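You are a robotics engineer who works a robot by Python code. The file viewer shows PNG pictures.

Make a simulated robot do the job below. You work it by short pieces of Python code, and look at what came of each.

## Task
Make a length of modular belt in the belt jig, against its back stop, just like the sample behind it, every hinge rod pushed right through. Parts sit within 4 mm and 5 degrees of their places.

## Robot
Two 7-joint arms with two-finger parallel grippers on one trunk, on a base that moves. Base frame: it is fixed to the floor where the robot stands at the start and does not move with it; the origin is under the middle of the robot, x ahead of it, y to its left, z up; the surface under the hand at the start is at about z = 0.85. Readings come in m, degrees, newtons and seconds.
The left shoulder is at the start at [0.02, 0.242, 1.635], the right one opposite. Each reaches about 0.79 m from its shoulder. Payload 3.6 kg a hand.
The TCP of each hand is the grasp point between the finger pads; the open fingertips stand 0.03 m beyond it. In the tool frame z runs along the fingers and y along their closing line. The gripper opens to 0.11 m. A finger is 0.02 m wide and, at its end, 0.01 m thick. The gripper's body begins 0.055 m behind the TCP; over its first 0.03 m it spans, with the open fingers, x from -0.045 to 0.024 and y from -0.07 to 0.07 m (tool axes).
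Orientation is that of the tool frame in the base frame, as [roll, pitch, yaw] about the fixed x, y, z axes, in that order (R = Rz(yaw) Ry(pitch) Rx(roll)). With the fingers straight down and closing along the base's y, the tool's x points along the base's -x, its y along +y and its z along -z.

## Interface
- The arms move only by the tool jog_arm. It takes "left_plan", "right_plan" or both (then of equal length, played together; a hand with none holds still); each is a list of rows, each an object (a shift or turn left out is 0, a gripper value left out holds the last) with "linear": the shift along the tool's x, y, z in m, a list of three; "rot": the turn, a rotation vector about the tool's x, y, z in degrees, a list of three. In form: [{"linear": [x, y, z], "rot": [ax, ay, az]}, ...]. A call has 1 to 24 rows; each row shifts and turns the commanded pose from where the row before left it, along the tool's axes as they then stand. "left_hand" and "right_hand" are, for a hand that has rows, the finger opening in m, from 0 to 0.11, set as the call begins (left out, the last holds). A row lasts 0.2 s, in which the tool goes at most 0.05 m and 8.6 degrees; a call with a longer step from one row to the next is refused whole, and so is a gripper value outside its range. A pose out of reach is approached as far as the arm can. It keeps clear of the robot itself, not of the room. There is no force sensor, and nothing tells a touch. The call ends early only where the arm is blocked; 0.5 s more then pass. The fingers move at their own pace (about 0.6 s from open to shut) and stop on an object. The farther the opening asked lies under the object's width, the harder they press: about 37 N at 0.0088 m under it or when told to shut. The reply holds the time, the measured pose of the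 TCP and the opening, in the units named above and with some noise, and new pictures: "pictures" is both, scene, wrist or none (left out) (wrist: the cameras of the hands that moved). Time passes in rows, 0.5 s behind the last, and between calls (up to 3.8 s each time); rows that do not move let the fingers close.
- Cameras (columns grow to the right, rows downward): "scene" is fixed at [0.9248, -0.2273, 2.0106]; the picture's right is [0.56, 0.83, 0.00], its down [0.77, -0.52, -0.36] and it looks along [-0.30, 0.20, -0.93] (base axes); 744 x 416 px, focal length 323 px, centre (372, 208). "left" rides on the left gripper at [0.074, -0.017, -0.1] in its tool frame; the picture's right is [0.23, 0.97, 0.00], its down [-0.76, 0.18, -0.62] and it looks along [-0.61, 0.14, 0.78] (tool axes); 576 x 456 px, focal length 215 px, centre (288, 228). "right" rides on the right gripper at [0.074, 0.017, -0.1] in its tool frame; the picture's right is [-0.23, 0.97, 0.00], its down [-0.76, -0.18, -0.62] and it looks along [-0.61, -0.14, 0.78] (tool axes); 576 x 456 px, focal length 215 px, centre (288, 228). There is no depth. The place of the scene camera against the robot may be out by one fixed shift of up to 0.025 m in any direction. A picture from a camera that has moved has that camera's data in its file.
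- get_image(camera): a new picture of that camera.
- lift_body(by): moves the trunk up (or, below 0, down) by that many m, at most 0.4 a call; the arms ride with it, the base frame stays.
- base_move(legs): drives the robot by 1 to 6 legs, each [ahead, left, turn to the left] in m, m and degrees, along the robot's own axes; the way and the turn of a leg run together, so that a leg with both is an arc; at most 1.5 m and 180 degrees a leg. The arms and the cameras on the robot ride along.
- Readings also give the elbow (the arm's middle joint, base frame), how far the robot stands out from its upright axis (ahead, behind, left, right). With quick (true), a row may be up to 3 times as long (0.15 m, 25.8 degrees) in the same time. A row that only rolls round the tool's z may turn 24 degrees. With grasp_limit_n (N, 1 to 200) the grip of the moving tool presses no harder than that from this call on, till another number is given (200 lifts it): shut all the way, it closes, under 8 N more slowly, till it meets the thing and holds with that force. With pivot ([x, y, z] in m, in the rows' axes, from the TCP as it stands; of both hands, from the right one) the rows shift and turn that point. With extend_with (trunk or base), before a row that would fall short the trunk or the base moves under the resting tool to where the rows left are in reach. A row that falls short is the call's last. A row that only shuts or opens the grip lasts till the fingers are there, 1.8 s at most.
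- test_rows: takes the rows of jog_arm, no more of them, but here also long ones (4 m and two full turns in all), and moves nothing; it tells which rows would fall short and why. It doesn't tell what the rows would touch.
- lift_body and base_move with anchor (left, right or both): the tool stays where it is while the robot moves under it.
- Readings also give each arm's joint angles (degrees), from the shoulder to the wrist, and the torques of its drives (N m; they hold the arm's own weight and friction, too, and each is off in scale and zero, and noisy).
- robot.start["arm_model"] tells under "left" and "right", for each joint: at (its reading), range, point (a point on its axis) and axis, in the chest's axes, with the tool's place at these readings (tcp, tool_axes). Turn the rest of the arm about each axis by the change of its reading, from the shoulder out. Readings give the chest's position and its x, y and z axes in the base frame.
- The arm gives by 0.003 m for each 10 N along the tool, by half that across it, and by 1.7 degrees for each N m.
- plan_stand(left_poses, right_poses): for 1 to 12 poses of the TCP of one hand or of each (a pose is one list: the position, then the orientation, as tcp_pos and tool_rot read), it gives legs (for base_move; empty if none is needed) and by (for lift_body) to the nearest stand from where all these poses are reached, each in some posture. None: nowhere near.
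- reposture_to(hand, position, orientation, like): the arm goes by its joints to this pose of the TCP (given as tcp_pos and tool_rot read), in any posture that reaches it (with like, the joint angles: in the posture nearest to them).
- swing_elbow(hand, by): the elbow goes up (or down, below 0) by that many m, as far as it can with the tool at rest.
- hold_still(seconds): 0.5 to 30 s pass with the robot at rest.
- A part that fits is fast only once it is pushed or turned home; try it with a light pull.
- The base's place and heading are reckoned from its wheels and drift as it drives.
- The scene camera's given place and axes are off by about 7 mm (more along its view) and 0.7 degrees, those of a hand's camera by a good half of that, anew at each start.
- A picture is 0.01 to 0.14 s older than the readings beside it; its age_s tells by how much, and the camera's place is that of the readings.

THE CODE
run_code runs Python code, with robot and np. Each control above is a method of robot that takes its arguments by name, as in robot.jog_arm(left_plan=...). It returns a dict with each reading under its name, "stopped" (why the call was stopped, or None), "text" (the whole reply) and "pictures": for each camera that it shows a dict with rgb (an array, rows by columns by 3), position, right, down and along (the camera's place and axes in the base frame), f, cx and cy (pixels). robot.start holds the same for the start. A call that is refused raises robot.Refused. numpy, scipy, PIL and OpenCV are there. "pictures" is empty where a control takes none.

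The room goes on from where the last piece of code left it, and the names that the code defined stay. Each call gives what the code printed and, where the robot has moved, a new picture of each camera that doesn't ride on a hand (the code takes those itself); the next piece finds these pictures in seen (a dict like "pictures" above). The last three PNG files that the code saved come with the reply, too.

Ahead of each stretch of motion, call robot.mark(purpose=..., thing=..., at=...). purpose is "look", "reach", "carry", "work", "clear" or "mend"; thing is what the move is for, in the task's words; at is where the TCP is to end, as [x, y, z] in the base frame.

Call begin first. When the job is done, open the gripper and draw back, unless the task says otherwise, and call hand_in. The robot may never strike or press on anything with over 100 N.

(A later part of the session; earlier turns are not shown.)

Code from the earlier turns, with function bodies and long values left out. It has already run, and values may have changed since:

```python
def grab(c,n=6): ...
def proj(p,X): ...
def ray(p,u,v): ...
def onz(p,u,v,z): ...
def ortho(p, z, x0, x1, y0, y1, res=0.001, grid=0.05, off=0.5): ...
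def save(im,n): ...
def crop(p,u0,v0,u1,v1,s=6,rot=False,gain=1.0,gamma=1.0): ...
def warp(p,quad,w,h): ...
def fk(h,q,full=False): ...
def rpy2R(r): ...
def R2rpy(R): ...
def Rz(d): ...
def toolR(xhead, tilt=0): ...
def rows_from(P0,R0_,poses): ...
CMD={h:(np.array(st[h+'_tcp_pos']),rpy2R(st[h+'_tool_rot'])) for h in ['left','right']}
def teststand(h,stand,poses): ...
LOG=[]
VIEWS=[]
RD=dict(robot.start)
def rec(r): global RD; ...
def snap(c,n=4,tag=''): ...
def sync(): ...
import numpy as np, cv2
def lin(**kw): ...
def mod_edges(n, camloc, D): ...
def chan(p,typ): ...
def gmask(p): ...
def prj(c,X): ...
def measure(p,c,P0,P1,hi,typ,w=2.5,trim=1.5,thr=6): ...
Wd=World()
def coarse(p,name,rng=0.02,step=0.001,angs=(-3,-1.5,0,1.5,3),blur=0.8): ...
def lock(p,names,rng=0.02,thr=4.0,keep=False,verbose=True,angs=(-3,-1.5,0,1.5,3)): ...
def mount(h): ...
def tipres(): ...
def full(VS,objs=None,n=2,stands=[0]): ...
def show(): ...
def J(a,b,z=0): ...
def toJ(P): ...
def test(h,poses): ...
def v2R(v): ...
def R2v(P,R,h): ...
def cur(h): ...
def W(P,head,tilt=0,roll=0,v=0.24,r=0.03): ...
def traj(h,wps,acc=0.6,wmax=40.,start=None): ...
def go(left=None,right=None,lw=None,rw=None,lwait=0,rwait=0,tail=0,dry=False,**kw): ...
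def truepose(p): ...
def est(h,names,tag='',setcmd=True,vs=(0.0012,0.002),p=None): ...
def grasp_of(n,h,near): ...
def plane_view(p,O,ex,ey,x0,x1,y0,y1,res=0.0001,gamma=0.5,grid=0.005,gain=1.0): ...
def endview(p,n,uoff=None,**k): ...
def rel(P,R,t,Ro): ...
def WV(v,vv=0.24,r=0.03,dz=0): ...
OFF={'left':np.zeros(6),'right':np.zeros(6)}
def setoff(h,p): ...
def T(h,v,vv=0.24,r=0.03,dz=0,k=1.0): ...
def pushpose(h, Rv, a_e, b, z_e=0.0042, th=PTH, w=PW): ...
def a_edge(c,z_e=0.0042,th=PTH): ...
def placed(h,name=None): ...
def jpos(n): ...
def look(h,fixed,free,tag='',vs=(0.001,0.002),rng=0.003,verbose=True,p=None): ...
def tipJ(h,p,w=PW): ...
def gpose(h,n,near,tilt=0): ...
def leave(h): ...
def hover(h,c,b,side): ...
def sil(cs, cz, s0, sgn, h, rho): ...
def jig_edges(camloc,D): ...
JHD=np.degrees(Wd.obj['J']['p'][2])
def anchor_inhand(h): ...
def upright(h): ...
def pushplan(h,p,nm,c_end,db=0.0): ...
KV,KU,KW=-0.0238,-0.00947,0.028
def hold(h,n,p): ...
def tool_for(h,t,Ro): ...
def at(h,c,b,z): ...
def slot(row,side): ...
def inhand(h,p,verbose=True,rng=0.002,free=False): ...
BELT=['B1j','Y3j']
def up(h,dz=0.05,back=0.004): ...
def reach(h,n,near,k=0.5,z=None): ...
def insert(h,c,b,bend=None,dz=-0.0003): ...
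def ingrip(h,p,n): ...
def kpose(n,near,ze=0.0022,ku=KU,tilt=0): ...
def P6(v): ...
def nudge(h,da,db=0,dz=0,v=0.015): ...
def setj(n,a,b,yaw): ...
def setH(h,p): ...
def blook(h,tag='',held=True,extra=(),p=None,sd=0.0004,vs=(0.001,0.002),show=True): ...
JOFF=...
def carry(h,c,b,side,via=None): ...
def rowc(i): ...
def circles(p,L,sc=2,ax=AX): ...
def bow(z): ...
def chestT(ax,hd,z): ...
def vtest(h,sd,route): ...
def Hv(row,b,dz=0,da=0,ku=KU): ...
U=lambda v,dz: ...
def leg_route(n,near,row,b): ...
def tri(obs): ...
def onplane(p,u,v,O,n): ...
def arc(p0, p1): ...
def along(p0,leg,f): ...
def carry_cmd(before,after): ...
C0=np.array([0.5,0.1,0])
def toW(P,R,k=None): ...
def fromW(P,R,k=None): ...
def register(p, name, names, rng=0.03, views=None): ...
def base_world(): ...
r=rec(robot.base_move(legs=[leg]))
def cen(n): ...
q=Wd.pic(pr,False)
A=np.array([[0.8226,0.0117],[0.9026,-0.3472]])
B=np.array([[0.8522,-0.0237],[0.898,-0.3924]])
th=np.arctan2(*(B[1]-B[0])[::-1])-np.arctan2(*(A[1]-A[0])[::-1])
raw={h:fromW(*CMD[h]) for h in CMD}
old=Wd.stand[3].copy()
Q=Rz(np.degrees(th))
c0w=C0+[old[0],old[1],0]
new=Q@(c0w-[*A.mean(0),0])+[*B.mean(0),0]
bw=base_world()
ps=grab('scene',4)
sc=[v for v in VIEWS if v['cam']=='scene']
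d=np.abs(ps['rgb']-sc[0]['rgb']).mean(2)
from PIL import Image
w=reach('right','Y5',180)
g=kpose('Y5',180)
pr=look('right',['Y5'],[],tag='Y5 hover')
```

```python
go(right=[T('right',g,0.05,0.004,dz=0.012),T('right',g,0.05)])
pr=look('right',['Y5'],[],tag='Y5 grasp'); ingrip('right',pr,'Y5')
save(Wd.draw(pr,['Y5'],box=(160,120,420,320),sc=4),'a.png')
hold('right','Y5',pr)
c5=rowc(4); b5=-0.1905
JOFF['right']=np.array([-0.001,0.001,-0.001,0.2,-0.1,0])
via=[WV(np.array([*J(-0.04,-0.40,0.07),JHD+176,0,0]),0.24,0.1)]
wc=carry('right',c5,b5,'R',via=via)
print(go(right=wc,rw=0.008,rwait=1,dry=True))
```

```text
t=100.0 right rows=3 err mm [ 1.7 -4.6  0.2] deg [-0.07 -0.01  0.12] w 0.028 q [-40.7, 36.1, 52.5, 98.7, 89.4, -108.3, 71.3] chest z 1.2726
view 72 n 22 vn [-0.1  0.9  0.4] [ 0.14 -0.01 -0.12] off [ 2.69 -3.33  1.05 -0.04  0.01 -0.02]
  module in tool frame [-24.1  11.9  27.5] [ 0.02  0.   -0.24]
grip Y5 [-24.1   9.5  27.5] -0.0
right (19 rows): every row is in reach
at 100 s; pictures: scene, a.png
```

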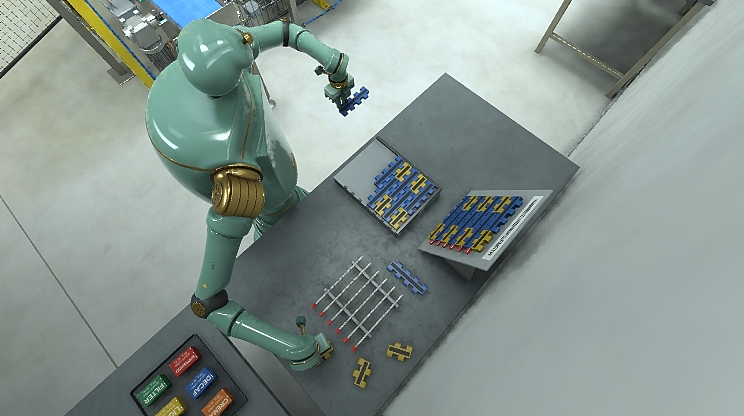

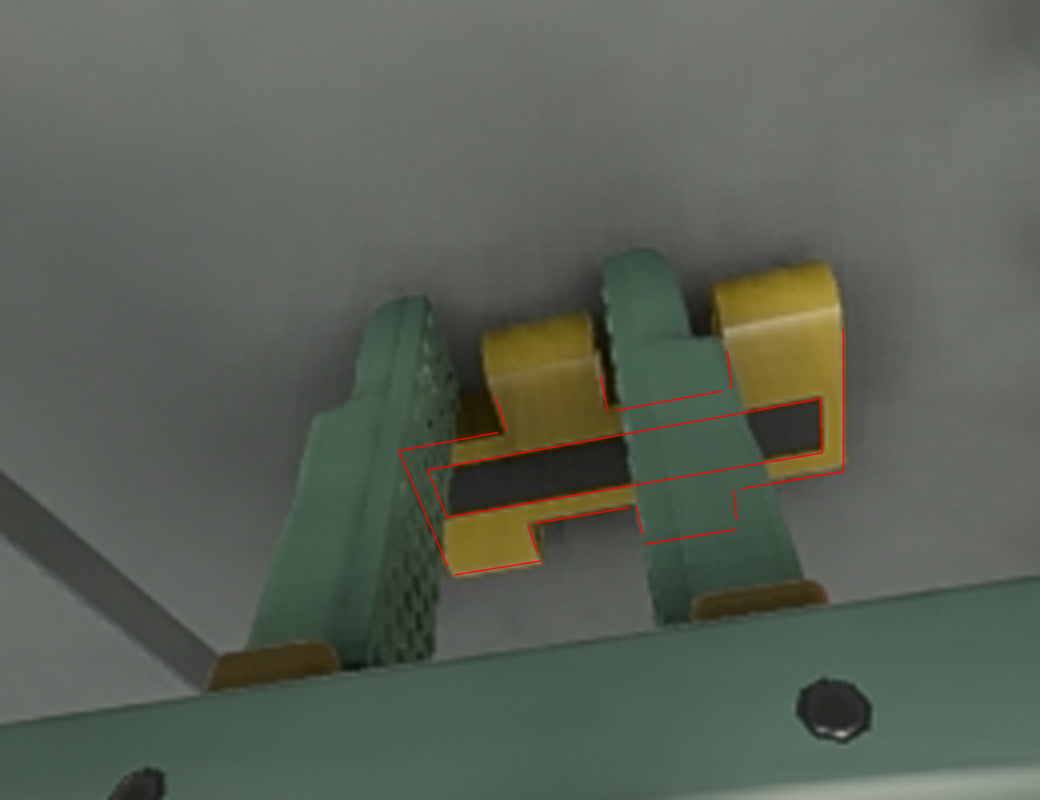

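```python
def MK(purpose,thing,v): robot.mark(purpose=purpose,thing=thing,at=[round(float(x),4) for x in fromW(np.array(v[:3]),np.eye(3))[0]])
MK('carry','yellow module',at('right',c5,b5,0))
go(right=wc,rw=0.008,rwait=1)
pr=snap('right',4,'Y5 hover jig'); setH('right',pr)
save(Wd.draw(pr,['J']+BELT+['H'],box=(0,0,576,400),sc=2.5),'a.png')
```

```text
t=105.1 right rows=19 err mm [ 1.6 -2.4 -0.9] deg [ 0.13  0.33 -0.09] w 0.017 q [97.9, 27.0, -121.2, 118.0, 98.1, -73.4, 169.2] chest z 1.2711
at 105 s; pictures: scene, a.png
```

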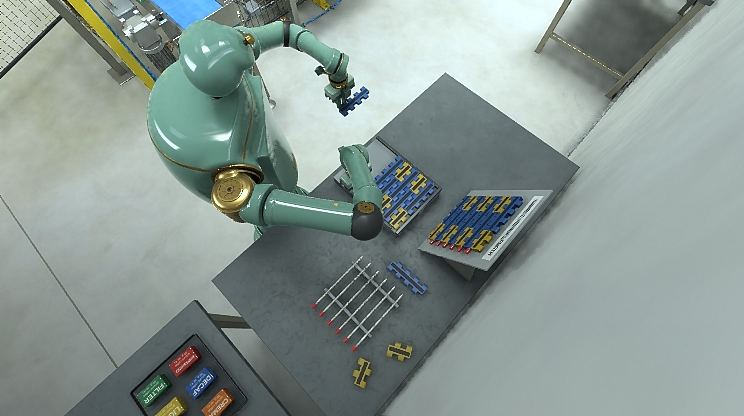

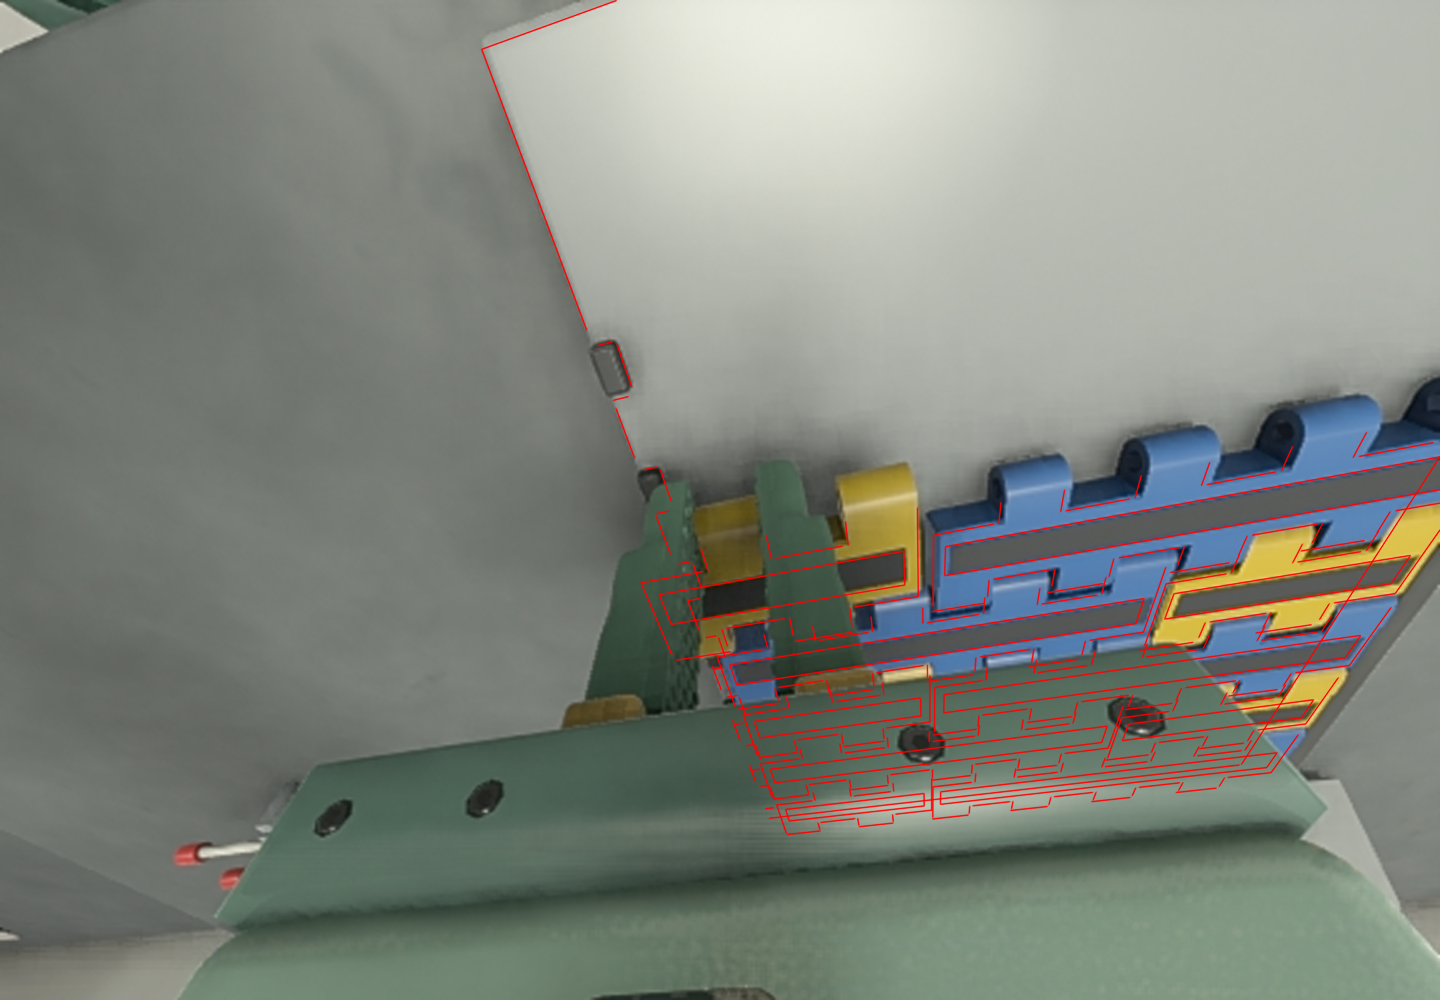

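```python
print([(j['range']) for j in robot.start['arm_model']['right']['joints']] if 'joints' in robot.start['arm_model']['right'] else robot.start['arm_model']['right'])
blook('right',p=pr,vs=(0.003,0.004))
save(Wd.draw(pr,['J']+BELT+['H'],box=(200,120,576,320),sc=4),'a.png')
print(go(right=insert('right',c5,b5),dry=True))
```

```text
{'at': [4.92, 2.74, -10.56, 92.97, 44.66, -120.24, 51.8], 'range': [[-66.0, 170.0], [-23.0, 147.0], [-147.0, 147.0], [2.0, 144.0], [-164.0, 164.0], [-164.0, 164.0], [-172.0, 172.0]], 'point': [[0.0195, -0.1736, 0.0003], [0.0195, -0.2416, 0.0003], [0.0276, -0.2461, -0.0929], [0.0749, -0.2512, -0.308], [0.1687, -0.2353, -0.3251], [0.3595, -0.199, -0.3002], [0.3595, -0.199, -0.3552]], 'axis': [[0.0, -1.0, 0.0], [-0.9963, 0.0, -0.0861], [0.086, -0.0478, -0.9951], [0.1785, -0.9819, 0.0626], [0.9744, 0.1853, 0.1274], [0.6805, -0.5354, -0.5002], [0.0, 0.0, -1.0]], 'slides': [False, False, False, False, False, False, False], 'tcp': [0.3595, -0.199, -0.4902], 'tool_axes': [[-1.0, -0.0001, 0.0], [-0.0001, 1.0, 0.0], [0.0, 0.0, -1.0]]}
view 73 n 129 res 0.26 vn [ 1.6 -0.4 -1.4] [-0.03  0.08  0.04] off [ 3.78 -3.46 -0.45 -0.08 -0.37 -0.01]
  B2j [-100.4, -75.5, 0.1]; Y2j [-137.7, -39.4, 0.2]; B5j [-137.6, -153.3, 0.1]; B6j [-175.1, -75.9, -0.0]
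in hand Y5 21 score 6.4 [-23.5   9.8  27.5] moved [0.5 0.4 0. ] [ 0.18 -0.07 -0.33] res 0.41
  module in jig frame [-193.8 -199.7   20.4] [-0.17  0.21  0.05]
right (7 rows): every row is in reach
at 105 s; pictures: scene, a.png
```

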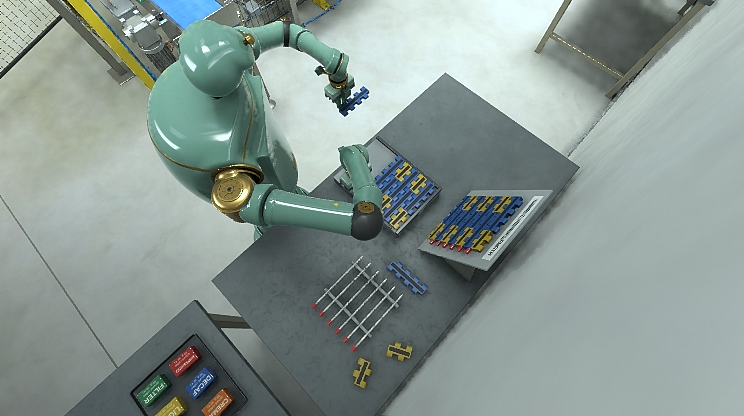

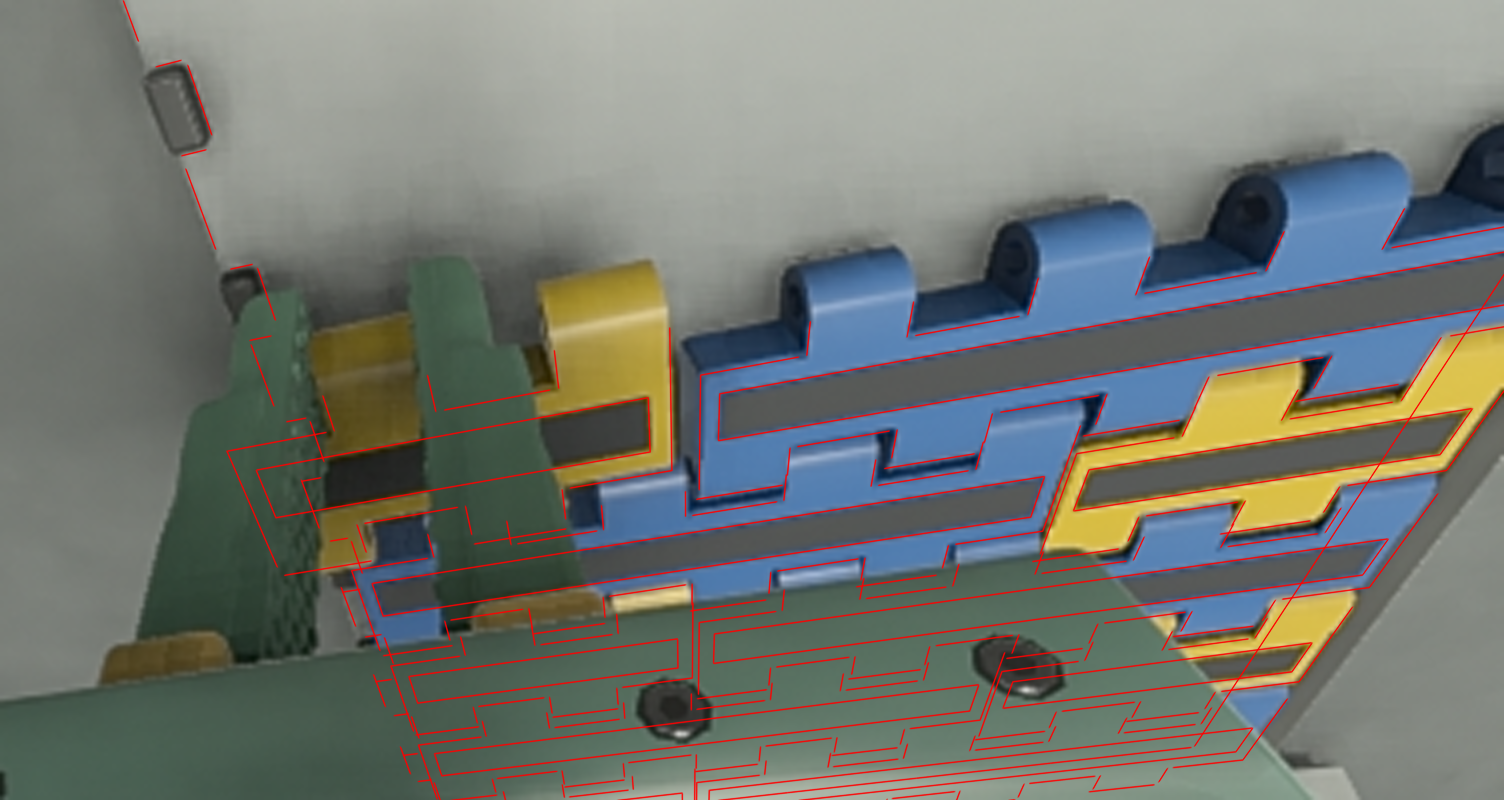

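```python
c5=-0.1754; b5=-0.1906
go(right=[T('right',at('right',c5-0.0185,b5-0.0015,0.009),0.04)])
pr=blook('right','Y5 pre',vs=(0.002,0.003))
```

```text
t=106.1 right rows=2 err mm [ 2.  -3.6 -0.8] deg [-0.08  0.5  -0.05] w 0.017 q [96.1, 25.8, -121.2, 115.2, 97.2, -72.7, 168.0] chest z 1.2711
view 74 n 114 res 0.28 vn [ 1.6 -1.7 -0.6] [-0.12  0.02  0.1 ] off [ 3.99 -3.4  -0.71  0.02 -0.54  0.12]
  B2j [-100.4, -75.9, 0.1]; Y2j [-137.7, -39.3, 0.2]; B5j [-137.7, -153.1, 0.0]; B6j [-175.2, -76.0, -0.0]
in hand Y5 21 score 6.5 [-23.6  10.   27.5] moved [-0.1  0.1 -0. ] [ 0.12 -0.12 -0.24] res 0.4
  module in jig frame [-193.7 -192.     8.6] [-0.26  0.05  0.34]
at 106 s; pictures: scene
```

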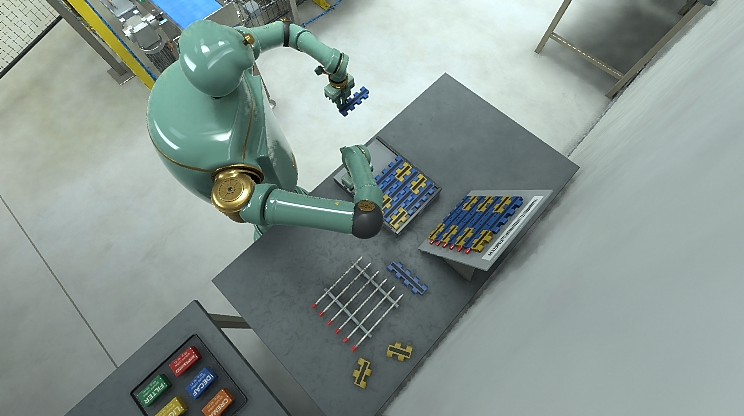

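```python
go(right=insert('right',c5,b5)[1:])
pr=blook('right','Y5 in',vs=(0.002,0.003))
save(Wd.draw(pr,['J']+BELT+['H'],box=(200,120,576,320),sc=4),'a.png')
```

```text
t=107.5 right rows=5 err mm [ 0.2 -4.1 -0.8] deg [-0.08  0.24  0.39] w 0.017 q [95.0, 27.7, -121.7, 113.6, 95.9, -71.9, 164.9] chest z 1.2711
view 75 n 127 res 0.27 vn [ 1.6 -0.3 -0.4] [-0.09  0.02  0.18] off [ 2.9  -4.21 -0.99  0.4  -0.27  0.03]
  Y1j [-63.0, -38.0, 0.5]; B2j [-100.4, -76.1, 0.1]; Y2j [-137.8, -39.4, 0.1]; B5j [-137.8, -153.0, 0.0]; B6j [-175.2, -76.0, -0.0]
in hand Y5 21 score 6.4 [-23.7   9.9  27.5] moved [-0. -0. -0.] [ 0.07 -0.04 -0.13] res 0.38
  module in jig frame [-176.5 -191.    -0.5] [ 0.02 -0.31  0.51]
at 107 s; pictures: scene, a.png
```

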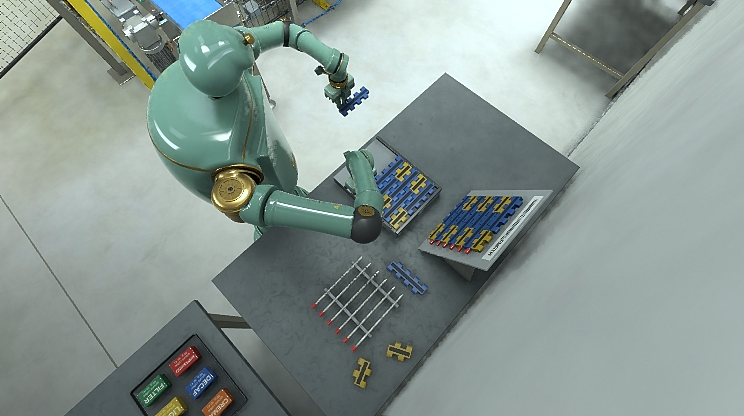

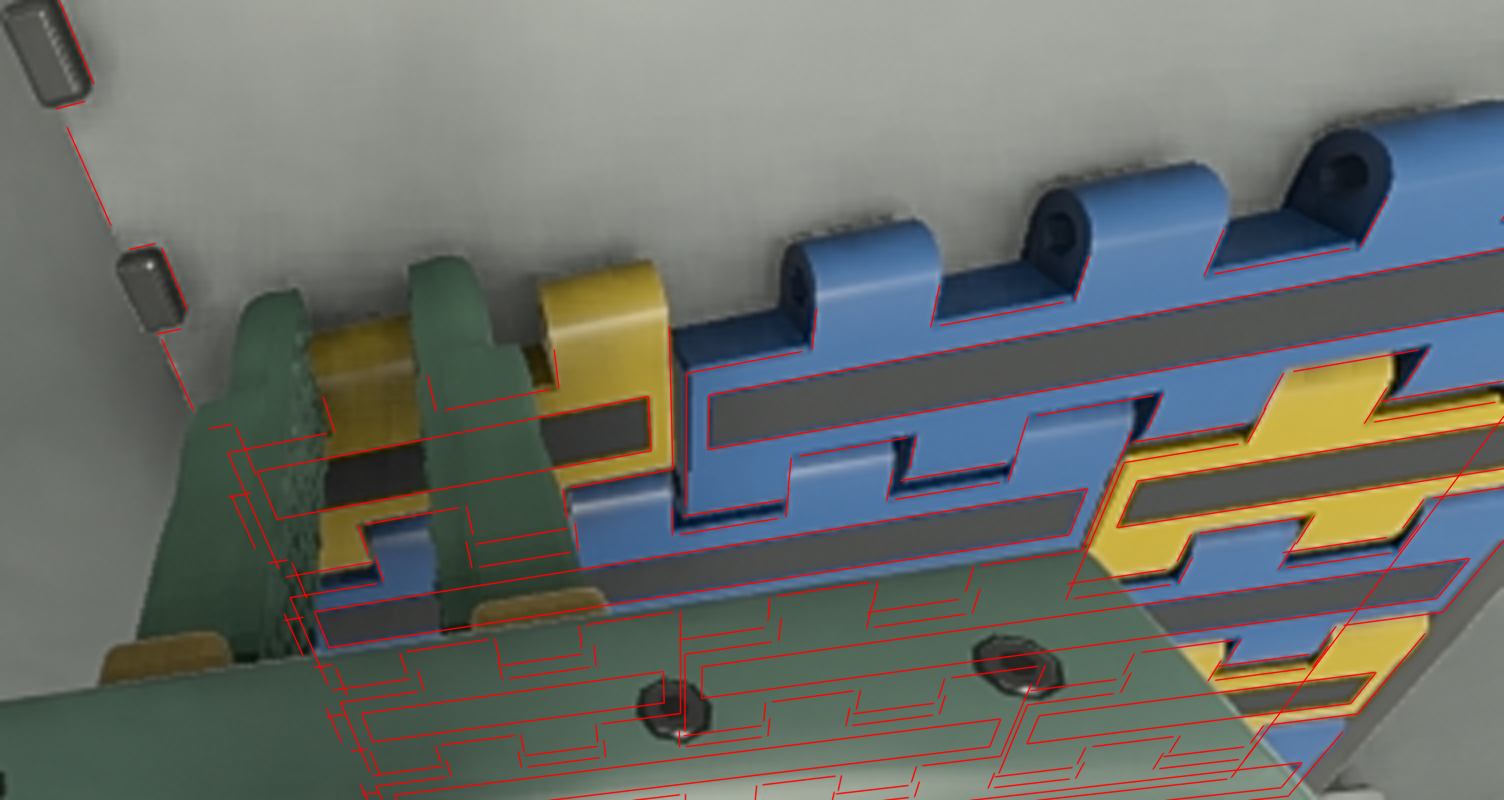

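```python
go(right=nudge('right',0.001,0.0005))
pr=blook('right','Y5 home',vs=(0.002,0.003))
BELT.append(placed('right')); print(jpos(BELT[-1]))
OFFJ=OFF['right'].copy(); print(OFFJ)
OFF['right']=np.array([0.003,-0.002,0.001,0.1,0,0])
w=up('right')+[WV(np.array([*J(-0.02,-0.40,0.07),JHD+185,0,0]),0.24,0.1)]+reach('right','Y6',213,k=1)
print(go(right=w,rw=KW,rwait=1,dry=True))
```

```text
t=107.9 right rows=1 err mm [ 1.1 -3.5 -1.3] deg [-0.08  0.24  0.39] w 0.017 q [95.0, 27.9, -121.7, 113.5, 95.9, -71.8, 164.7] chest z 1.2711
view 76 n 127 res 0.27 vn [ 1.3 -0.9 -1.1] [-0.05  0.02  0.16] off [ 3.14 -4.64 -1.13  0.38 -0.24  0.05]
  Y1j [-63.0, -38.0, 0.5]; B2j [-100.4, -76.2, 0.2]; Y2j [-137.8, -39.5, 0.0]; B5j [-137.8, -153.1, 0.1]; B6j [-175.3, -76.1, 0.0]
in hand Y5 21 score 6.5 [-23.7   9.8  27.5] moved [-0.  -0.1 -0. ] [ 0.05 -0.02 -0.1 ] res 0.31
  module in jig frame [-175.4 -191.1   -0.6] [-0.05 -0.37  0.59]
[-175.35585587 -191.08615386    0.58912855]
[ 0.00313809 -0.00464267 -0.00113095  0.38366593 -0.23862449  0.04912996]
right (18 rows): every row is in reach
at 108 s; pictures: scene
```

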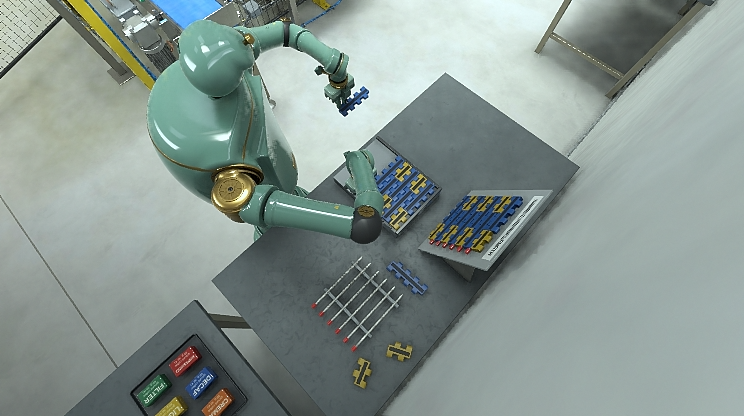

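```python
JOFF['right']=np.array([0.0037,-0.0036,-0.0006,0.1,-0.35,0.05])
g=kpose('Y6',213); MK('reach','yellow module',g)
go(right=w,rw=KW,rwait=1)
pr=look('right',['Y6'],[],tag='Y6 hover',vs=(0.002,0.003)); ingrip('right',pr,'Y6')
save(Wd.draw(pr,['B7','Y6','Y7'],box=(0,0,576,456),sc=2),'a.png')
```

```text
t=112.9 right rows=18 err mm [ 2.1 -4.2 -0.9] deg [-0.16  0.25 -0.15] w 0.0281 q [97.4, 93.2, -133.6, 63.9, 127.9, -63.6, 16.4] chest z 1.276
view 77 n 22 vn [-0.3  0.4  1.6] [ 0.05  0.02 -0.05] off [ 2.84 -3.43 -0.74 -0.24 -0.16 -0.15]
  module in tool frame [-24.8  10.6  49.4] [-0.15  0.16 -0.34]
at 113 s; pictures: scene, a.png
```

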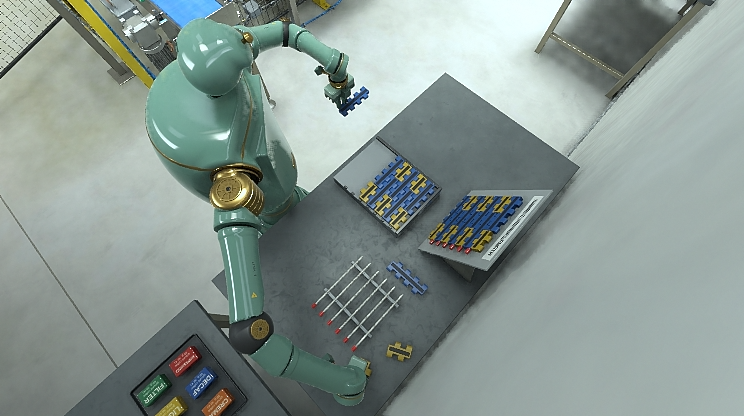

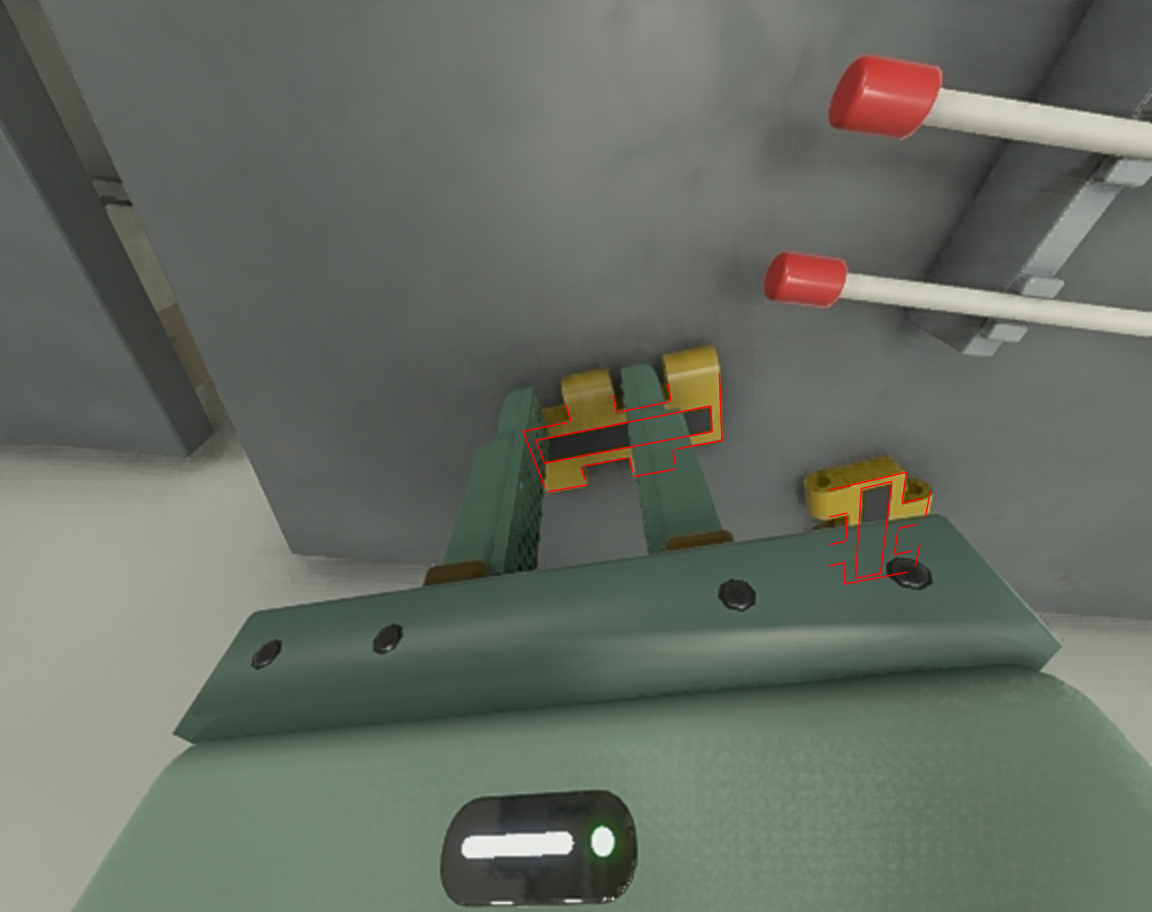

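```python
go(right=[T('right',g,0.05)])
pr=look('right',['Y6'],[],tag='Y6 grasp',vs=(0.002,0.003)); ingrip('right',pr,'Y6')
save(Wd.draw(pr,['Y6'],box=(160,120,420,320),sc=4),'a.png')
hold('right','Y6',pr)
c6=-0.2131; b6=-0.0382
via=[WV(np.array([*J(-0.04,-0.36,0.07),JHD+180,0,0]),0.24,0.1)]
wc=carry('right',c6,b6,'L',via=via)
print(go(right=wc,rw=0.008,rwait=1,dry=True))
print(go(right=wc+insert('right',c6,b6),rw=0.008,rwait=1,dry=True))
```

```text
t=113.9 right rows=3 err mm [ 1.9 -3.7 -2.3] deg [-0.16  0.33 -0.09] w 0.0281 q [93.0, 88.6, -138.0, 60.4, 135.3, -56.9, 10.0] chest z 1.276
view 78 n 22 vn [-0.   0.2  0. ] [ 0.06  0.01 -0.07] off [ 3.32 -3.68 -0.58 -0.09 -0.43 -0.25]
  module in tool frame [-23.7   9.8  27.3] [-0.1   0.27  0.15]
grip Y6 [-23.7   9.5  27.3] -0.27
right (23 rows): every row is in reach
right (29 rows): every row is in reach
at 114 s; pictures: scene, a.png
```

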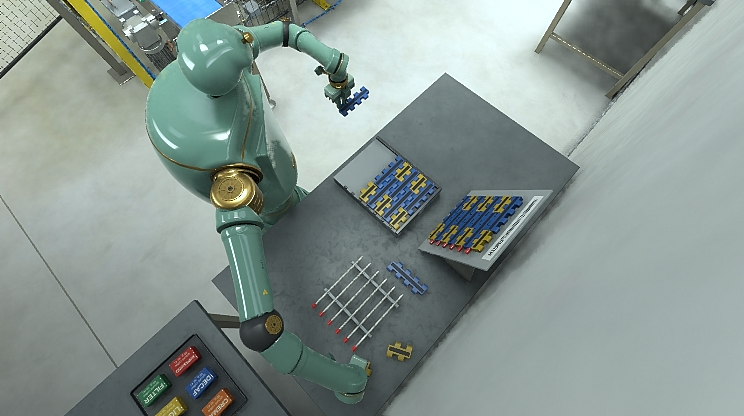

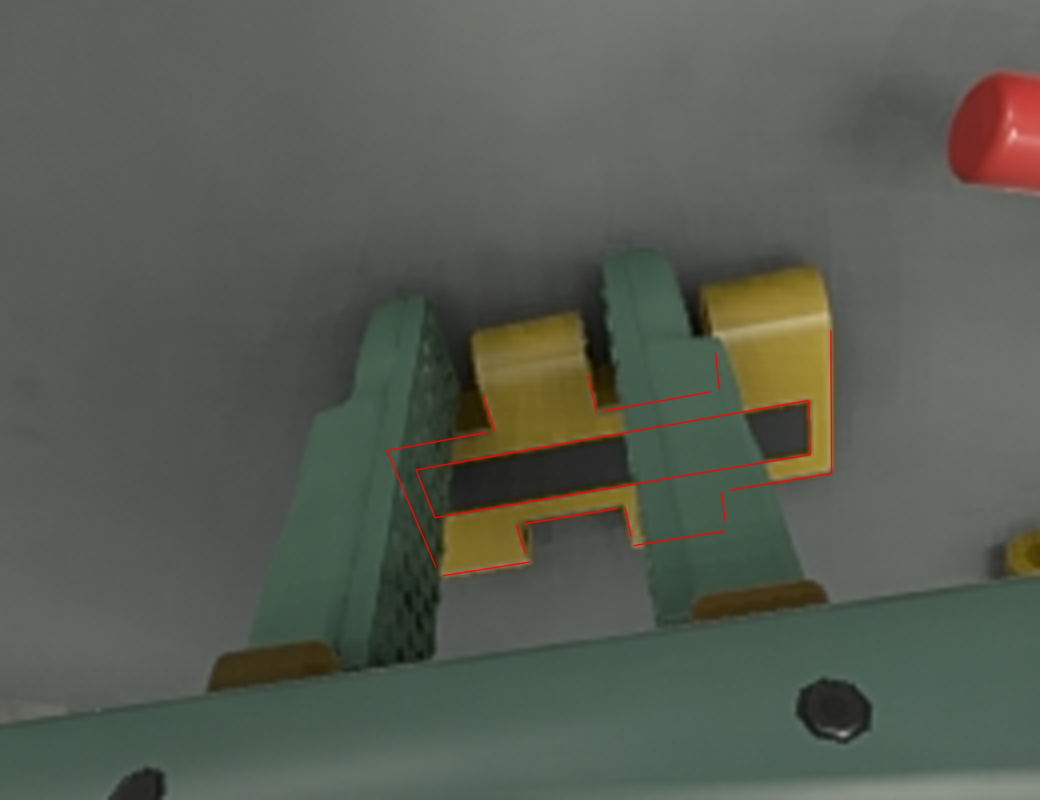

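```python
MK('carry','yellow module',at('right',c6,b6,0))
go(right=wc,rw=0.008,rwait=1)
pr=blook('right','Y6 hover jig',vs=(0.002,0.003))
save(Wd.draw(pr,['J']+BELT+['H'],box=(0,0,576,400),sc=2.5),'a.png')
```

```text
t=119.9 right rows=23 err mm [ 3.  -5.5 -2.5] deg [-0.09  0.17 -0.09] w 0.0169 q [85.3, 5.2, -104.6, 77.5, 109.4, -86.8, 154.9] chest z 1.2764
view 79 n 93 res 0.41 vn [ 1.9 -1.9  0.3] [-0.06  0.24  0.39] off [ 3.38 -6.2  -1.73  0.28 -0.39  0.07]
  B6j [-175.0, -75.6, 0.2]; Y5j [-175.4, -191.1, 0.7]
in hand Y6 19 score 6.2 [-23.9   9.3  27.3] moved [-0.2 -0.1 -0. ] [ 0.02 -0.01 -0.03] res 0.21
  module in jig frame [-233.8  -44.7   18.8] [-0.04  0.02  0.21]
at 120 s; pictures: scene, a.png
```

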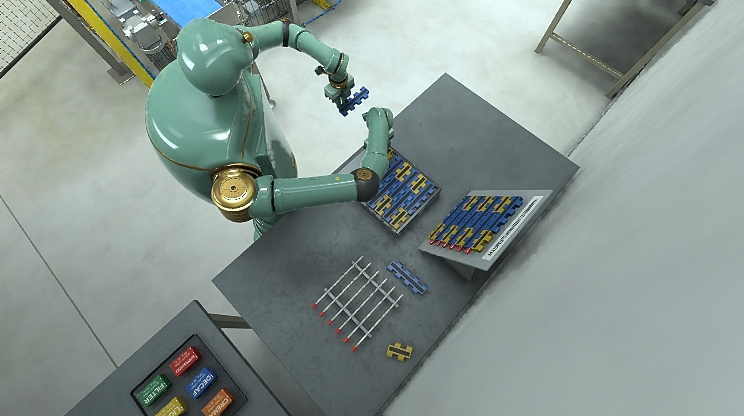

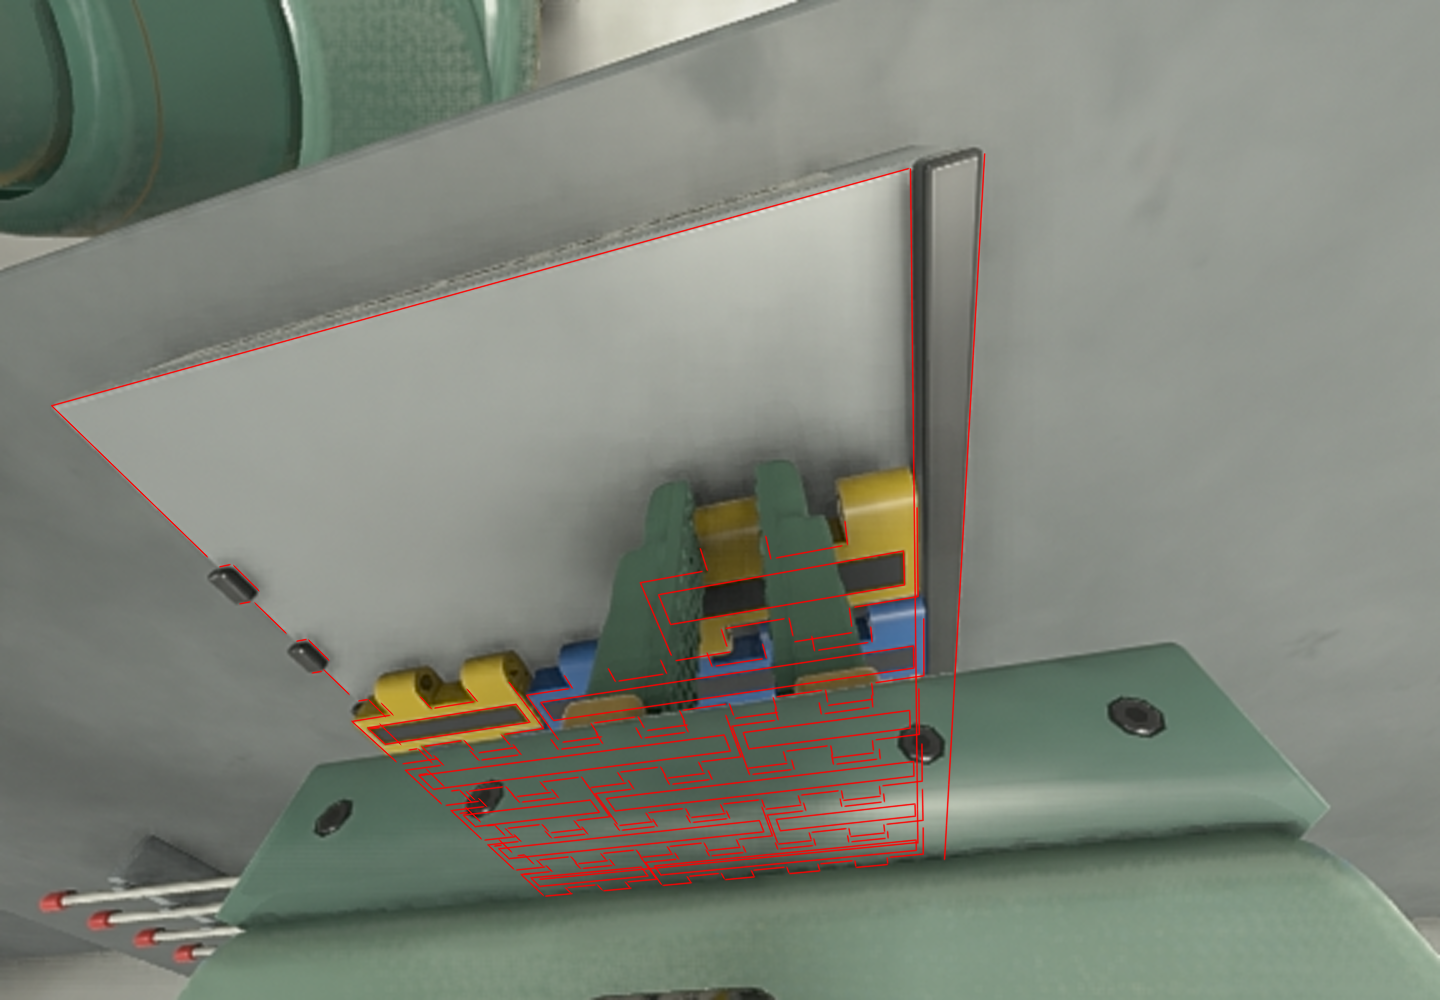

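```python
c6=-0.2129; b6=-0.0385
go(right=insert('right',c6,b6))
pr=blook('right','Y6 in',vs=(0.002,0.003))
save(Wd.draw(pr,['J']+BELT+['H'],box=(60,120,436,320),sc=4),'a.png')
```

```text
t=121.4 right rows=6 err mm [ 1.3 -6.   1.6] deg [-0.14  0.18  0.21] w 0.0169 q [83.1, 5.8, -104.2, 73.1, 108.1, -85.6, 150.0] chest z 1.2764
view 80 n 97 res 0.35 vn [ 1.7 -2.5  1.7] [0.06 0.41 0.51] off [ 2.1  -6.61  1.11  0.62 -0.67 -0.01]
  B6j [-175.2, -75.4, 0.2]; Y5j [-175.7, -191.2, 0.7]
in hand Y6 17 score 6.5 [-23.9   9.3  27.3] moved [-0.  0. -0.] [ 0.02 -0.02 -0.02] res 0.27
  module in jig frame [-214.4  -38.4    2.4] [0.06 0.27 0.36]
at 121 s; pictures: scene, a.png
```

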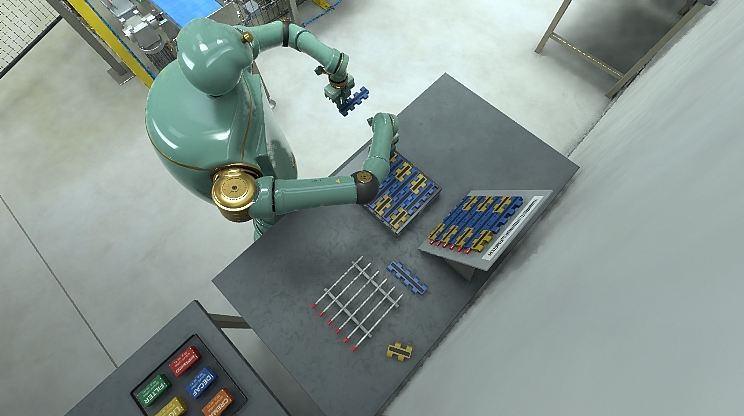

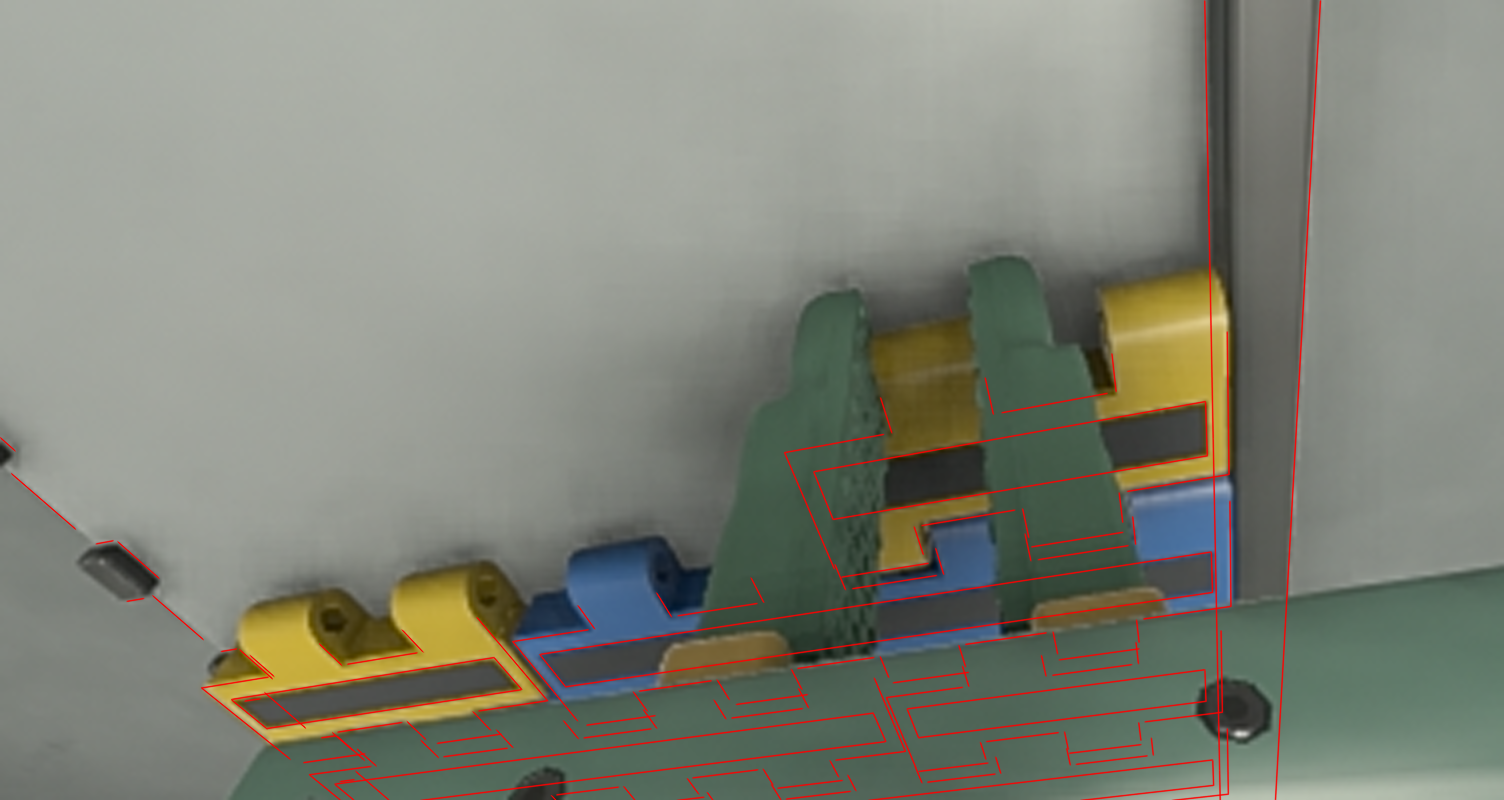

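```python
go(right=nudge('right',0.0013,0,-0.0024))
pr=blook('right','Y6 home',vs=(0.002,0.003))
```

```text
t=122.1 right rows=1 err mm [ 1.  -4.7 -0.4] deg [-0.23  0.16  0.11] w 0.0169 q [82.9, 5.7, -104.3, 72.6, 108.0, -85.5, 149.7] chest z 1.2764
view 81 n 94 res 0.37 vn [ 0.7 -1.2  1. ] [0.05 0.43 0.5 ] off [ 1.91 -6.61  1.7   0.53 -0.65  0.05]
  B6j [-175.1, -75.3, 0.2]; Y5j [-175.8, -191.2, 0.6]
in hand Y6 18 score 6.5 [-23.9   9.3  27.3] moved [-0. -0.  0.] [ 0.02 -0.03 -0.02] res 0.21
  module in jig frame [-213.3  -38.5    0.6] [-0.02  0.22  0.3 ]
at 122 s; pictures: scene
```

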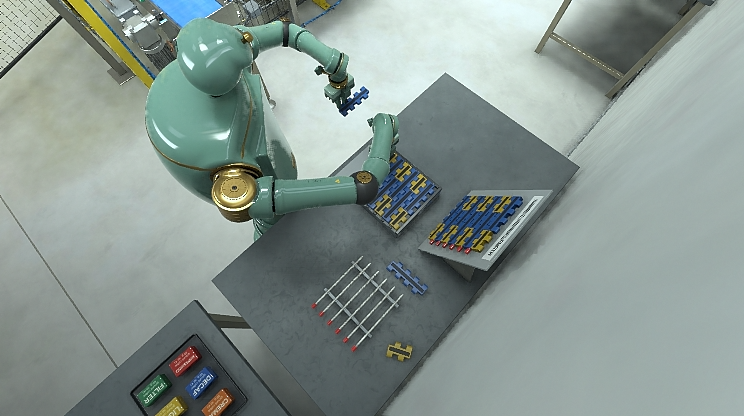

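```python
BELT.append(placed('right')); print(jpos(BELT[-1]))
OFF['right']=np.array([0.003,-0.003,-0.0005,0,0,0])
g=kpose('B7',284); print(toJ(g[:3]),g[3])
w=up('right')+reach('right','B7',284,k=1)
print(go(right=w,rw=KW,rwait=1,dry=True))
```

```text
[-213.26328255  -38.47337766    0.29521509]
[ 0.14526064 -0.34192078 -0.01202127] 284.3531265862615
right (17 rows): every row is in reach
at 122 s; pictures: scene
```

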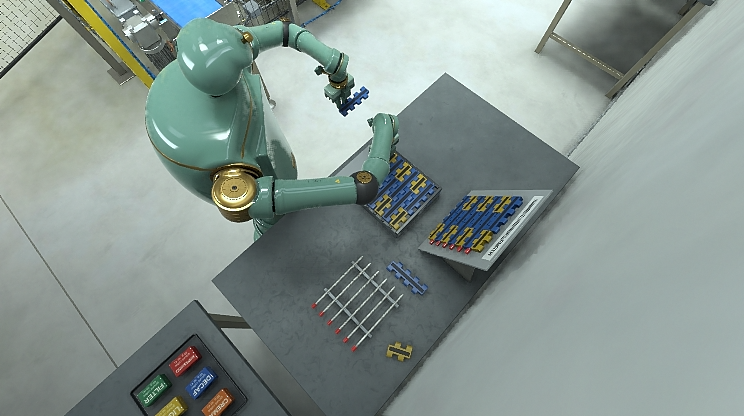

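```python
MK('reach','blue module',g)
go(right=w,rw=KW,rwait=1)
pr=look('right',['B7'],[],tag='B7 hover',vs=(0.002,0.003)); ingrip('right',pr,'B7')
save(Wd.draw(pr,['B7','Y7'],box=(0,0,576,456),sc=2),'a.png'); print(RD['right_elbow'])
```

```text
t=126.1 right rows=17 err mm [ 2.5 -7.4 -2.8] deg [-0.22  0.46  0.04] w 0.0281 q [69.0, 66.3, -87.9, 78.5, 107.0, -79.7, -0.6] chest z 1.2764
view 82 n 47 vn [ 0.6 -1.3 -0.5] [ 0.01 -0.07  0.05] off [ 3.82 -7.29 -1.65  0.09 -0.17 -0.5 ]
  module in tool frame [-28.3   8.7  50. ] [ 0.5  -0.17  0.09]
[0.7935, -0.2764, 1.2075]
at 126 s; pictures: scene, a.png
```

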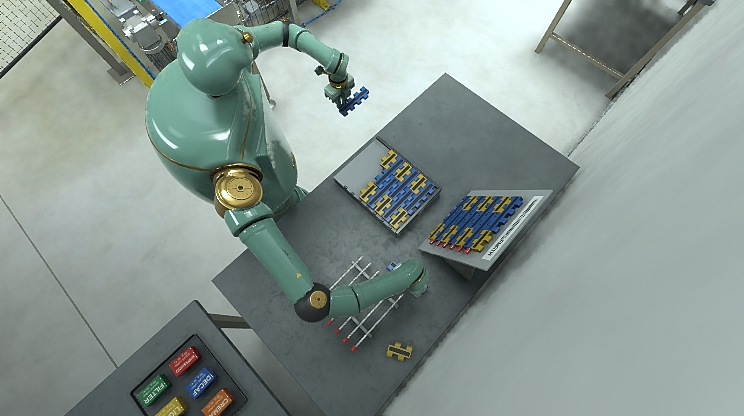

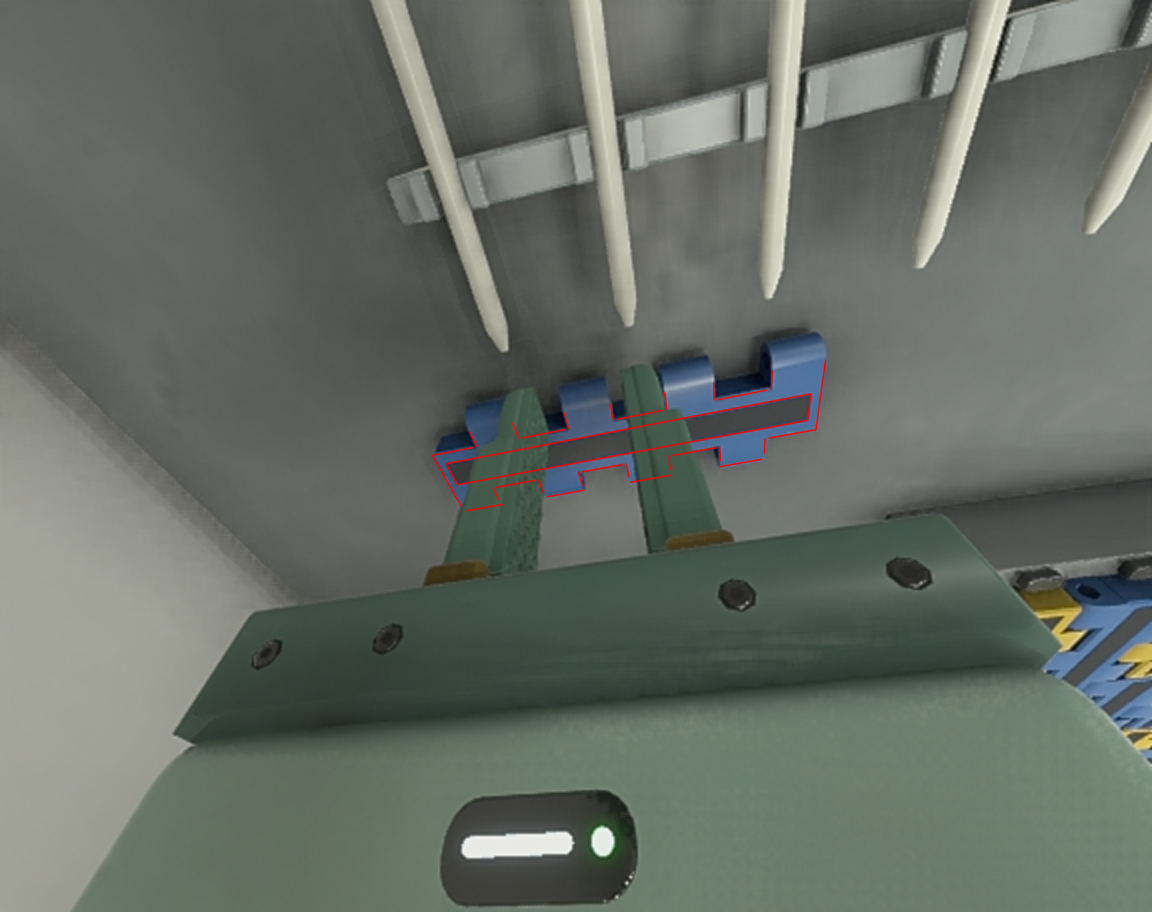

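```python
go(right=[T('right',g,0.05,0.004,dz=0.014),T('right',g,0.05)])
pr=look('right',['B7'],[],tag='B7 grasp',vs=(0.002,0.003)); ingrip('right',pr,'B7')
save(Wd.draw(pr,['B7'],box=(160,120,460,320),sc=4),'a.png')
hold('right','B7',pr)
JOFF['right']=np.array([0.003,-0.007,-0.001,0.1,-0.35,0.05])
c6=-0.2132; b6=-0.1526
wc=carry('right',c6,b6,'R',via=[WV(np.array([*J(-0.10,-0.26,0.07),JHD+205,0,0]),0.24,0.08)])
print(go(right=wc,rw=0.008,rwait=1,dry=True))
print(go(right=wc+insert('right',c6,b6),rw=0.008,rwait=1,dry=True))
```

```text
t=127.2 right rows=3 err mm [ 1.  -6.2 -2. ] deg [-0.19  0.06  0.14] w 0.0281 q [66.6, 64.0, -88.1, 76.1, 104.1, -75.9, -1.3] chest z 1.2764
view 83 n 52 vn [ 2.3 -1.1  0.2] [-0.    0.06 -0.11] off [ 2.33 -6.57 -1.15  0.04 -0.15 -0.11]
  module in tool frame [-22.7   8.4  27.7] [-0.39  0.02 -0.06]
grip B7 [-22.7   9.5  27.7] 0.02
right (19 rows): every row is in reach
right (24 rows): every row is in reach
at 127 s; pictures: scene, a.png
```

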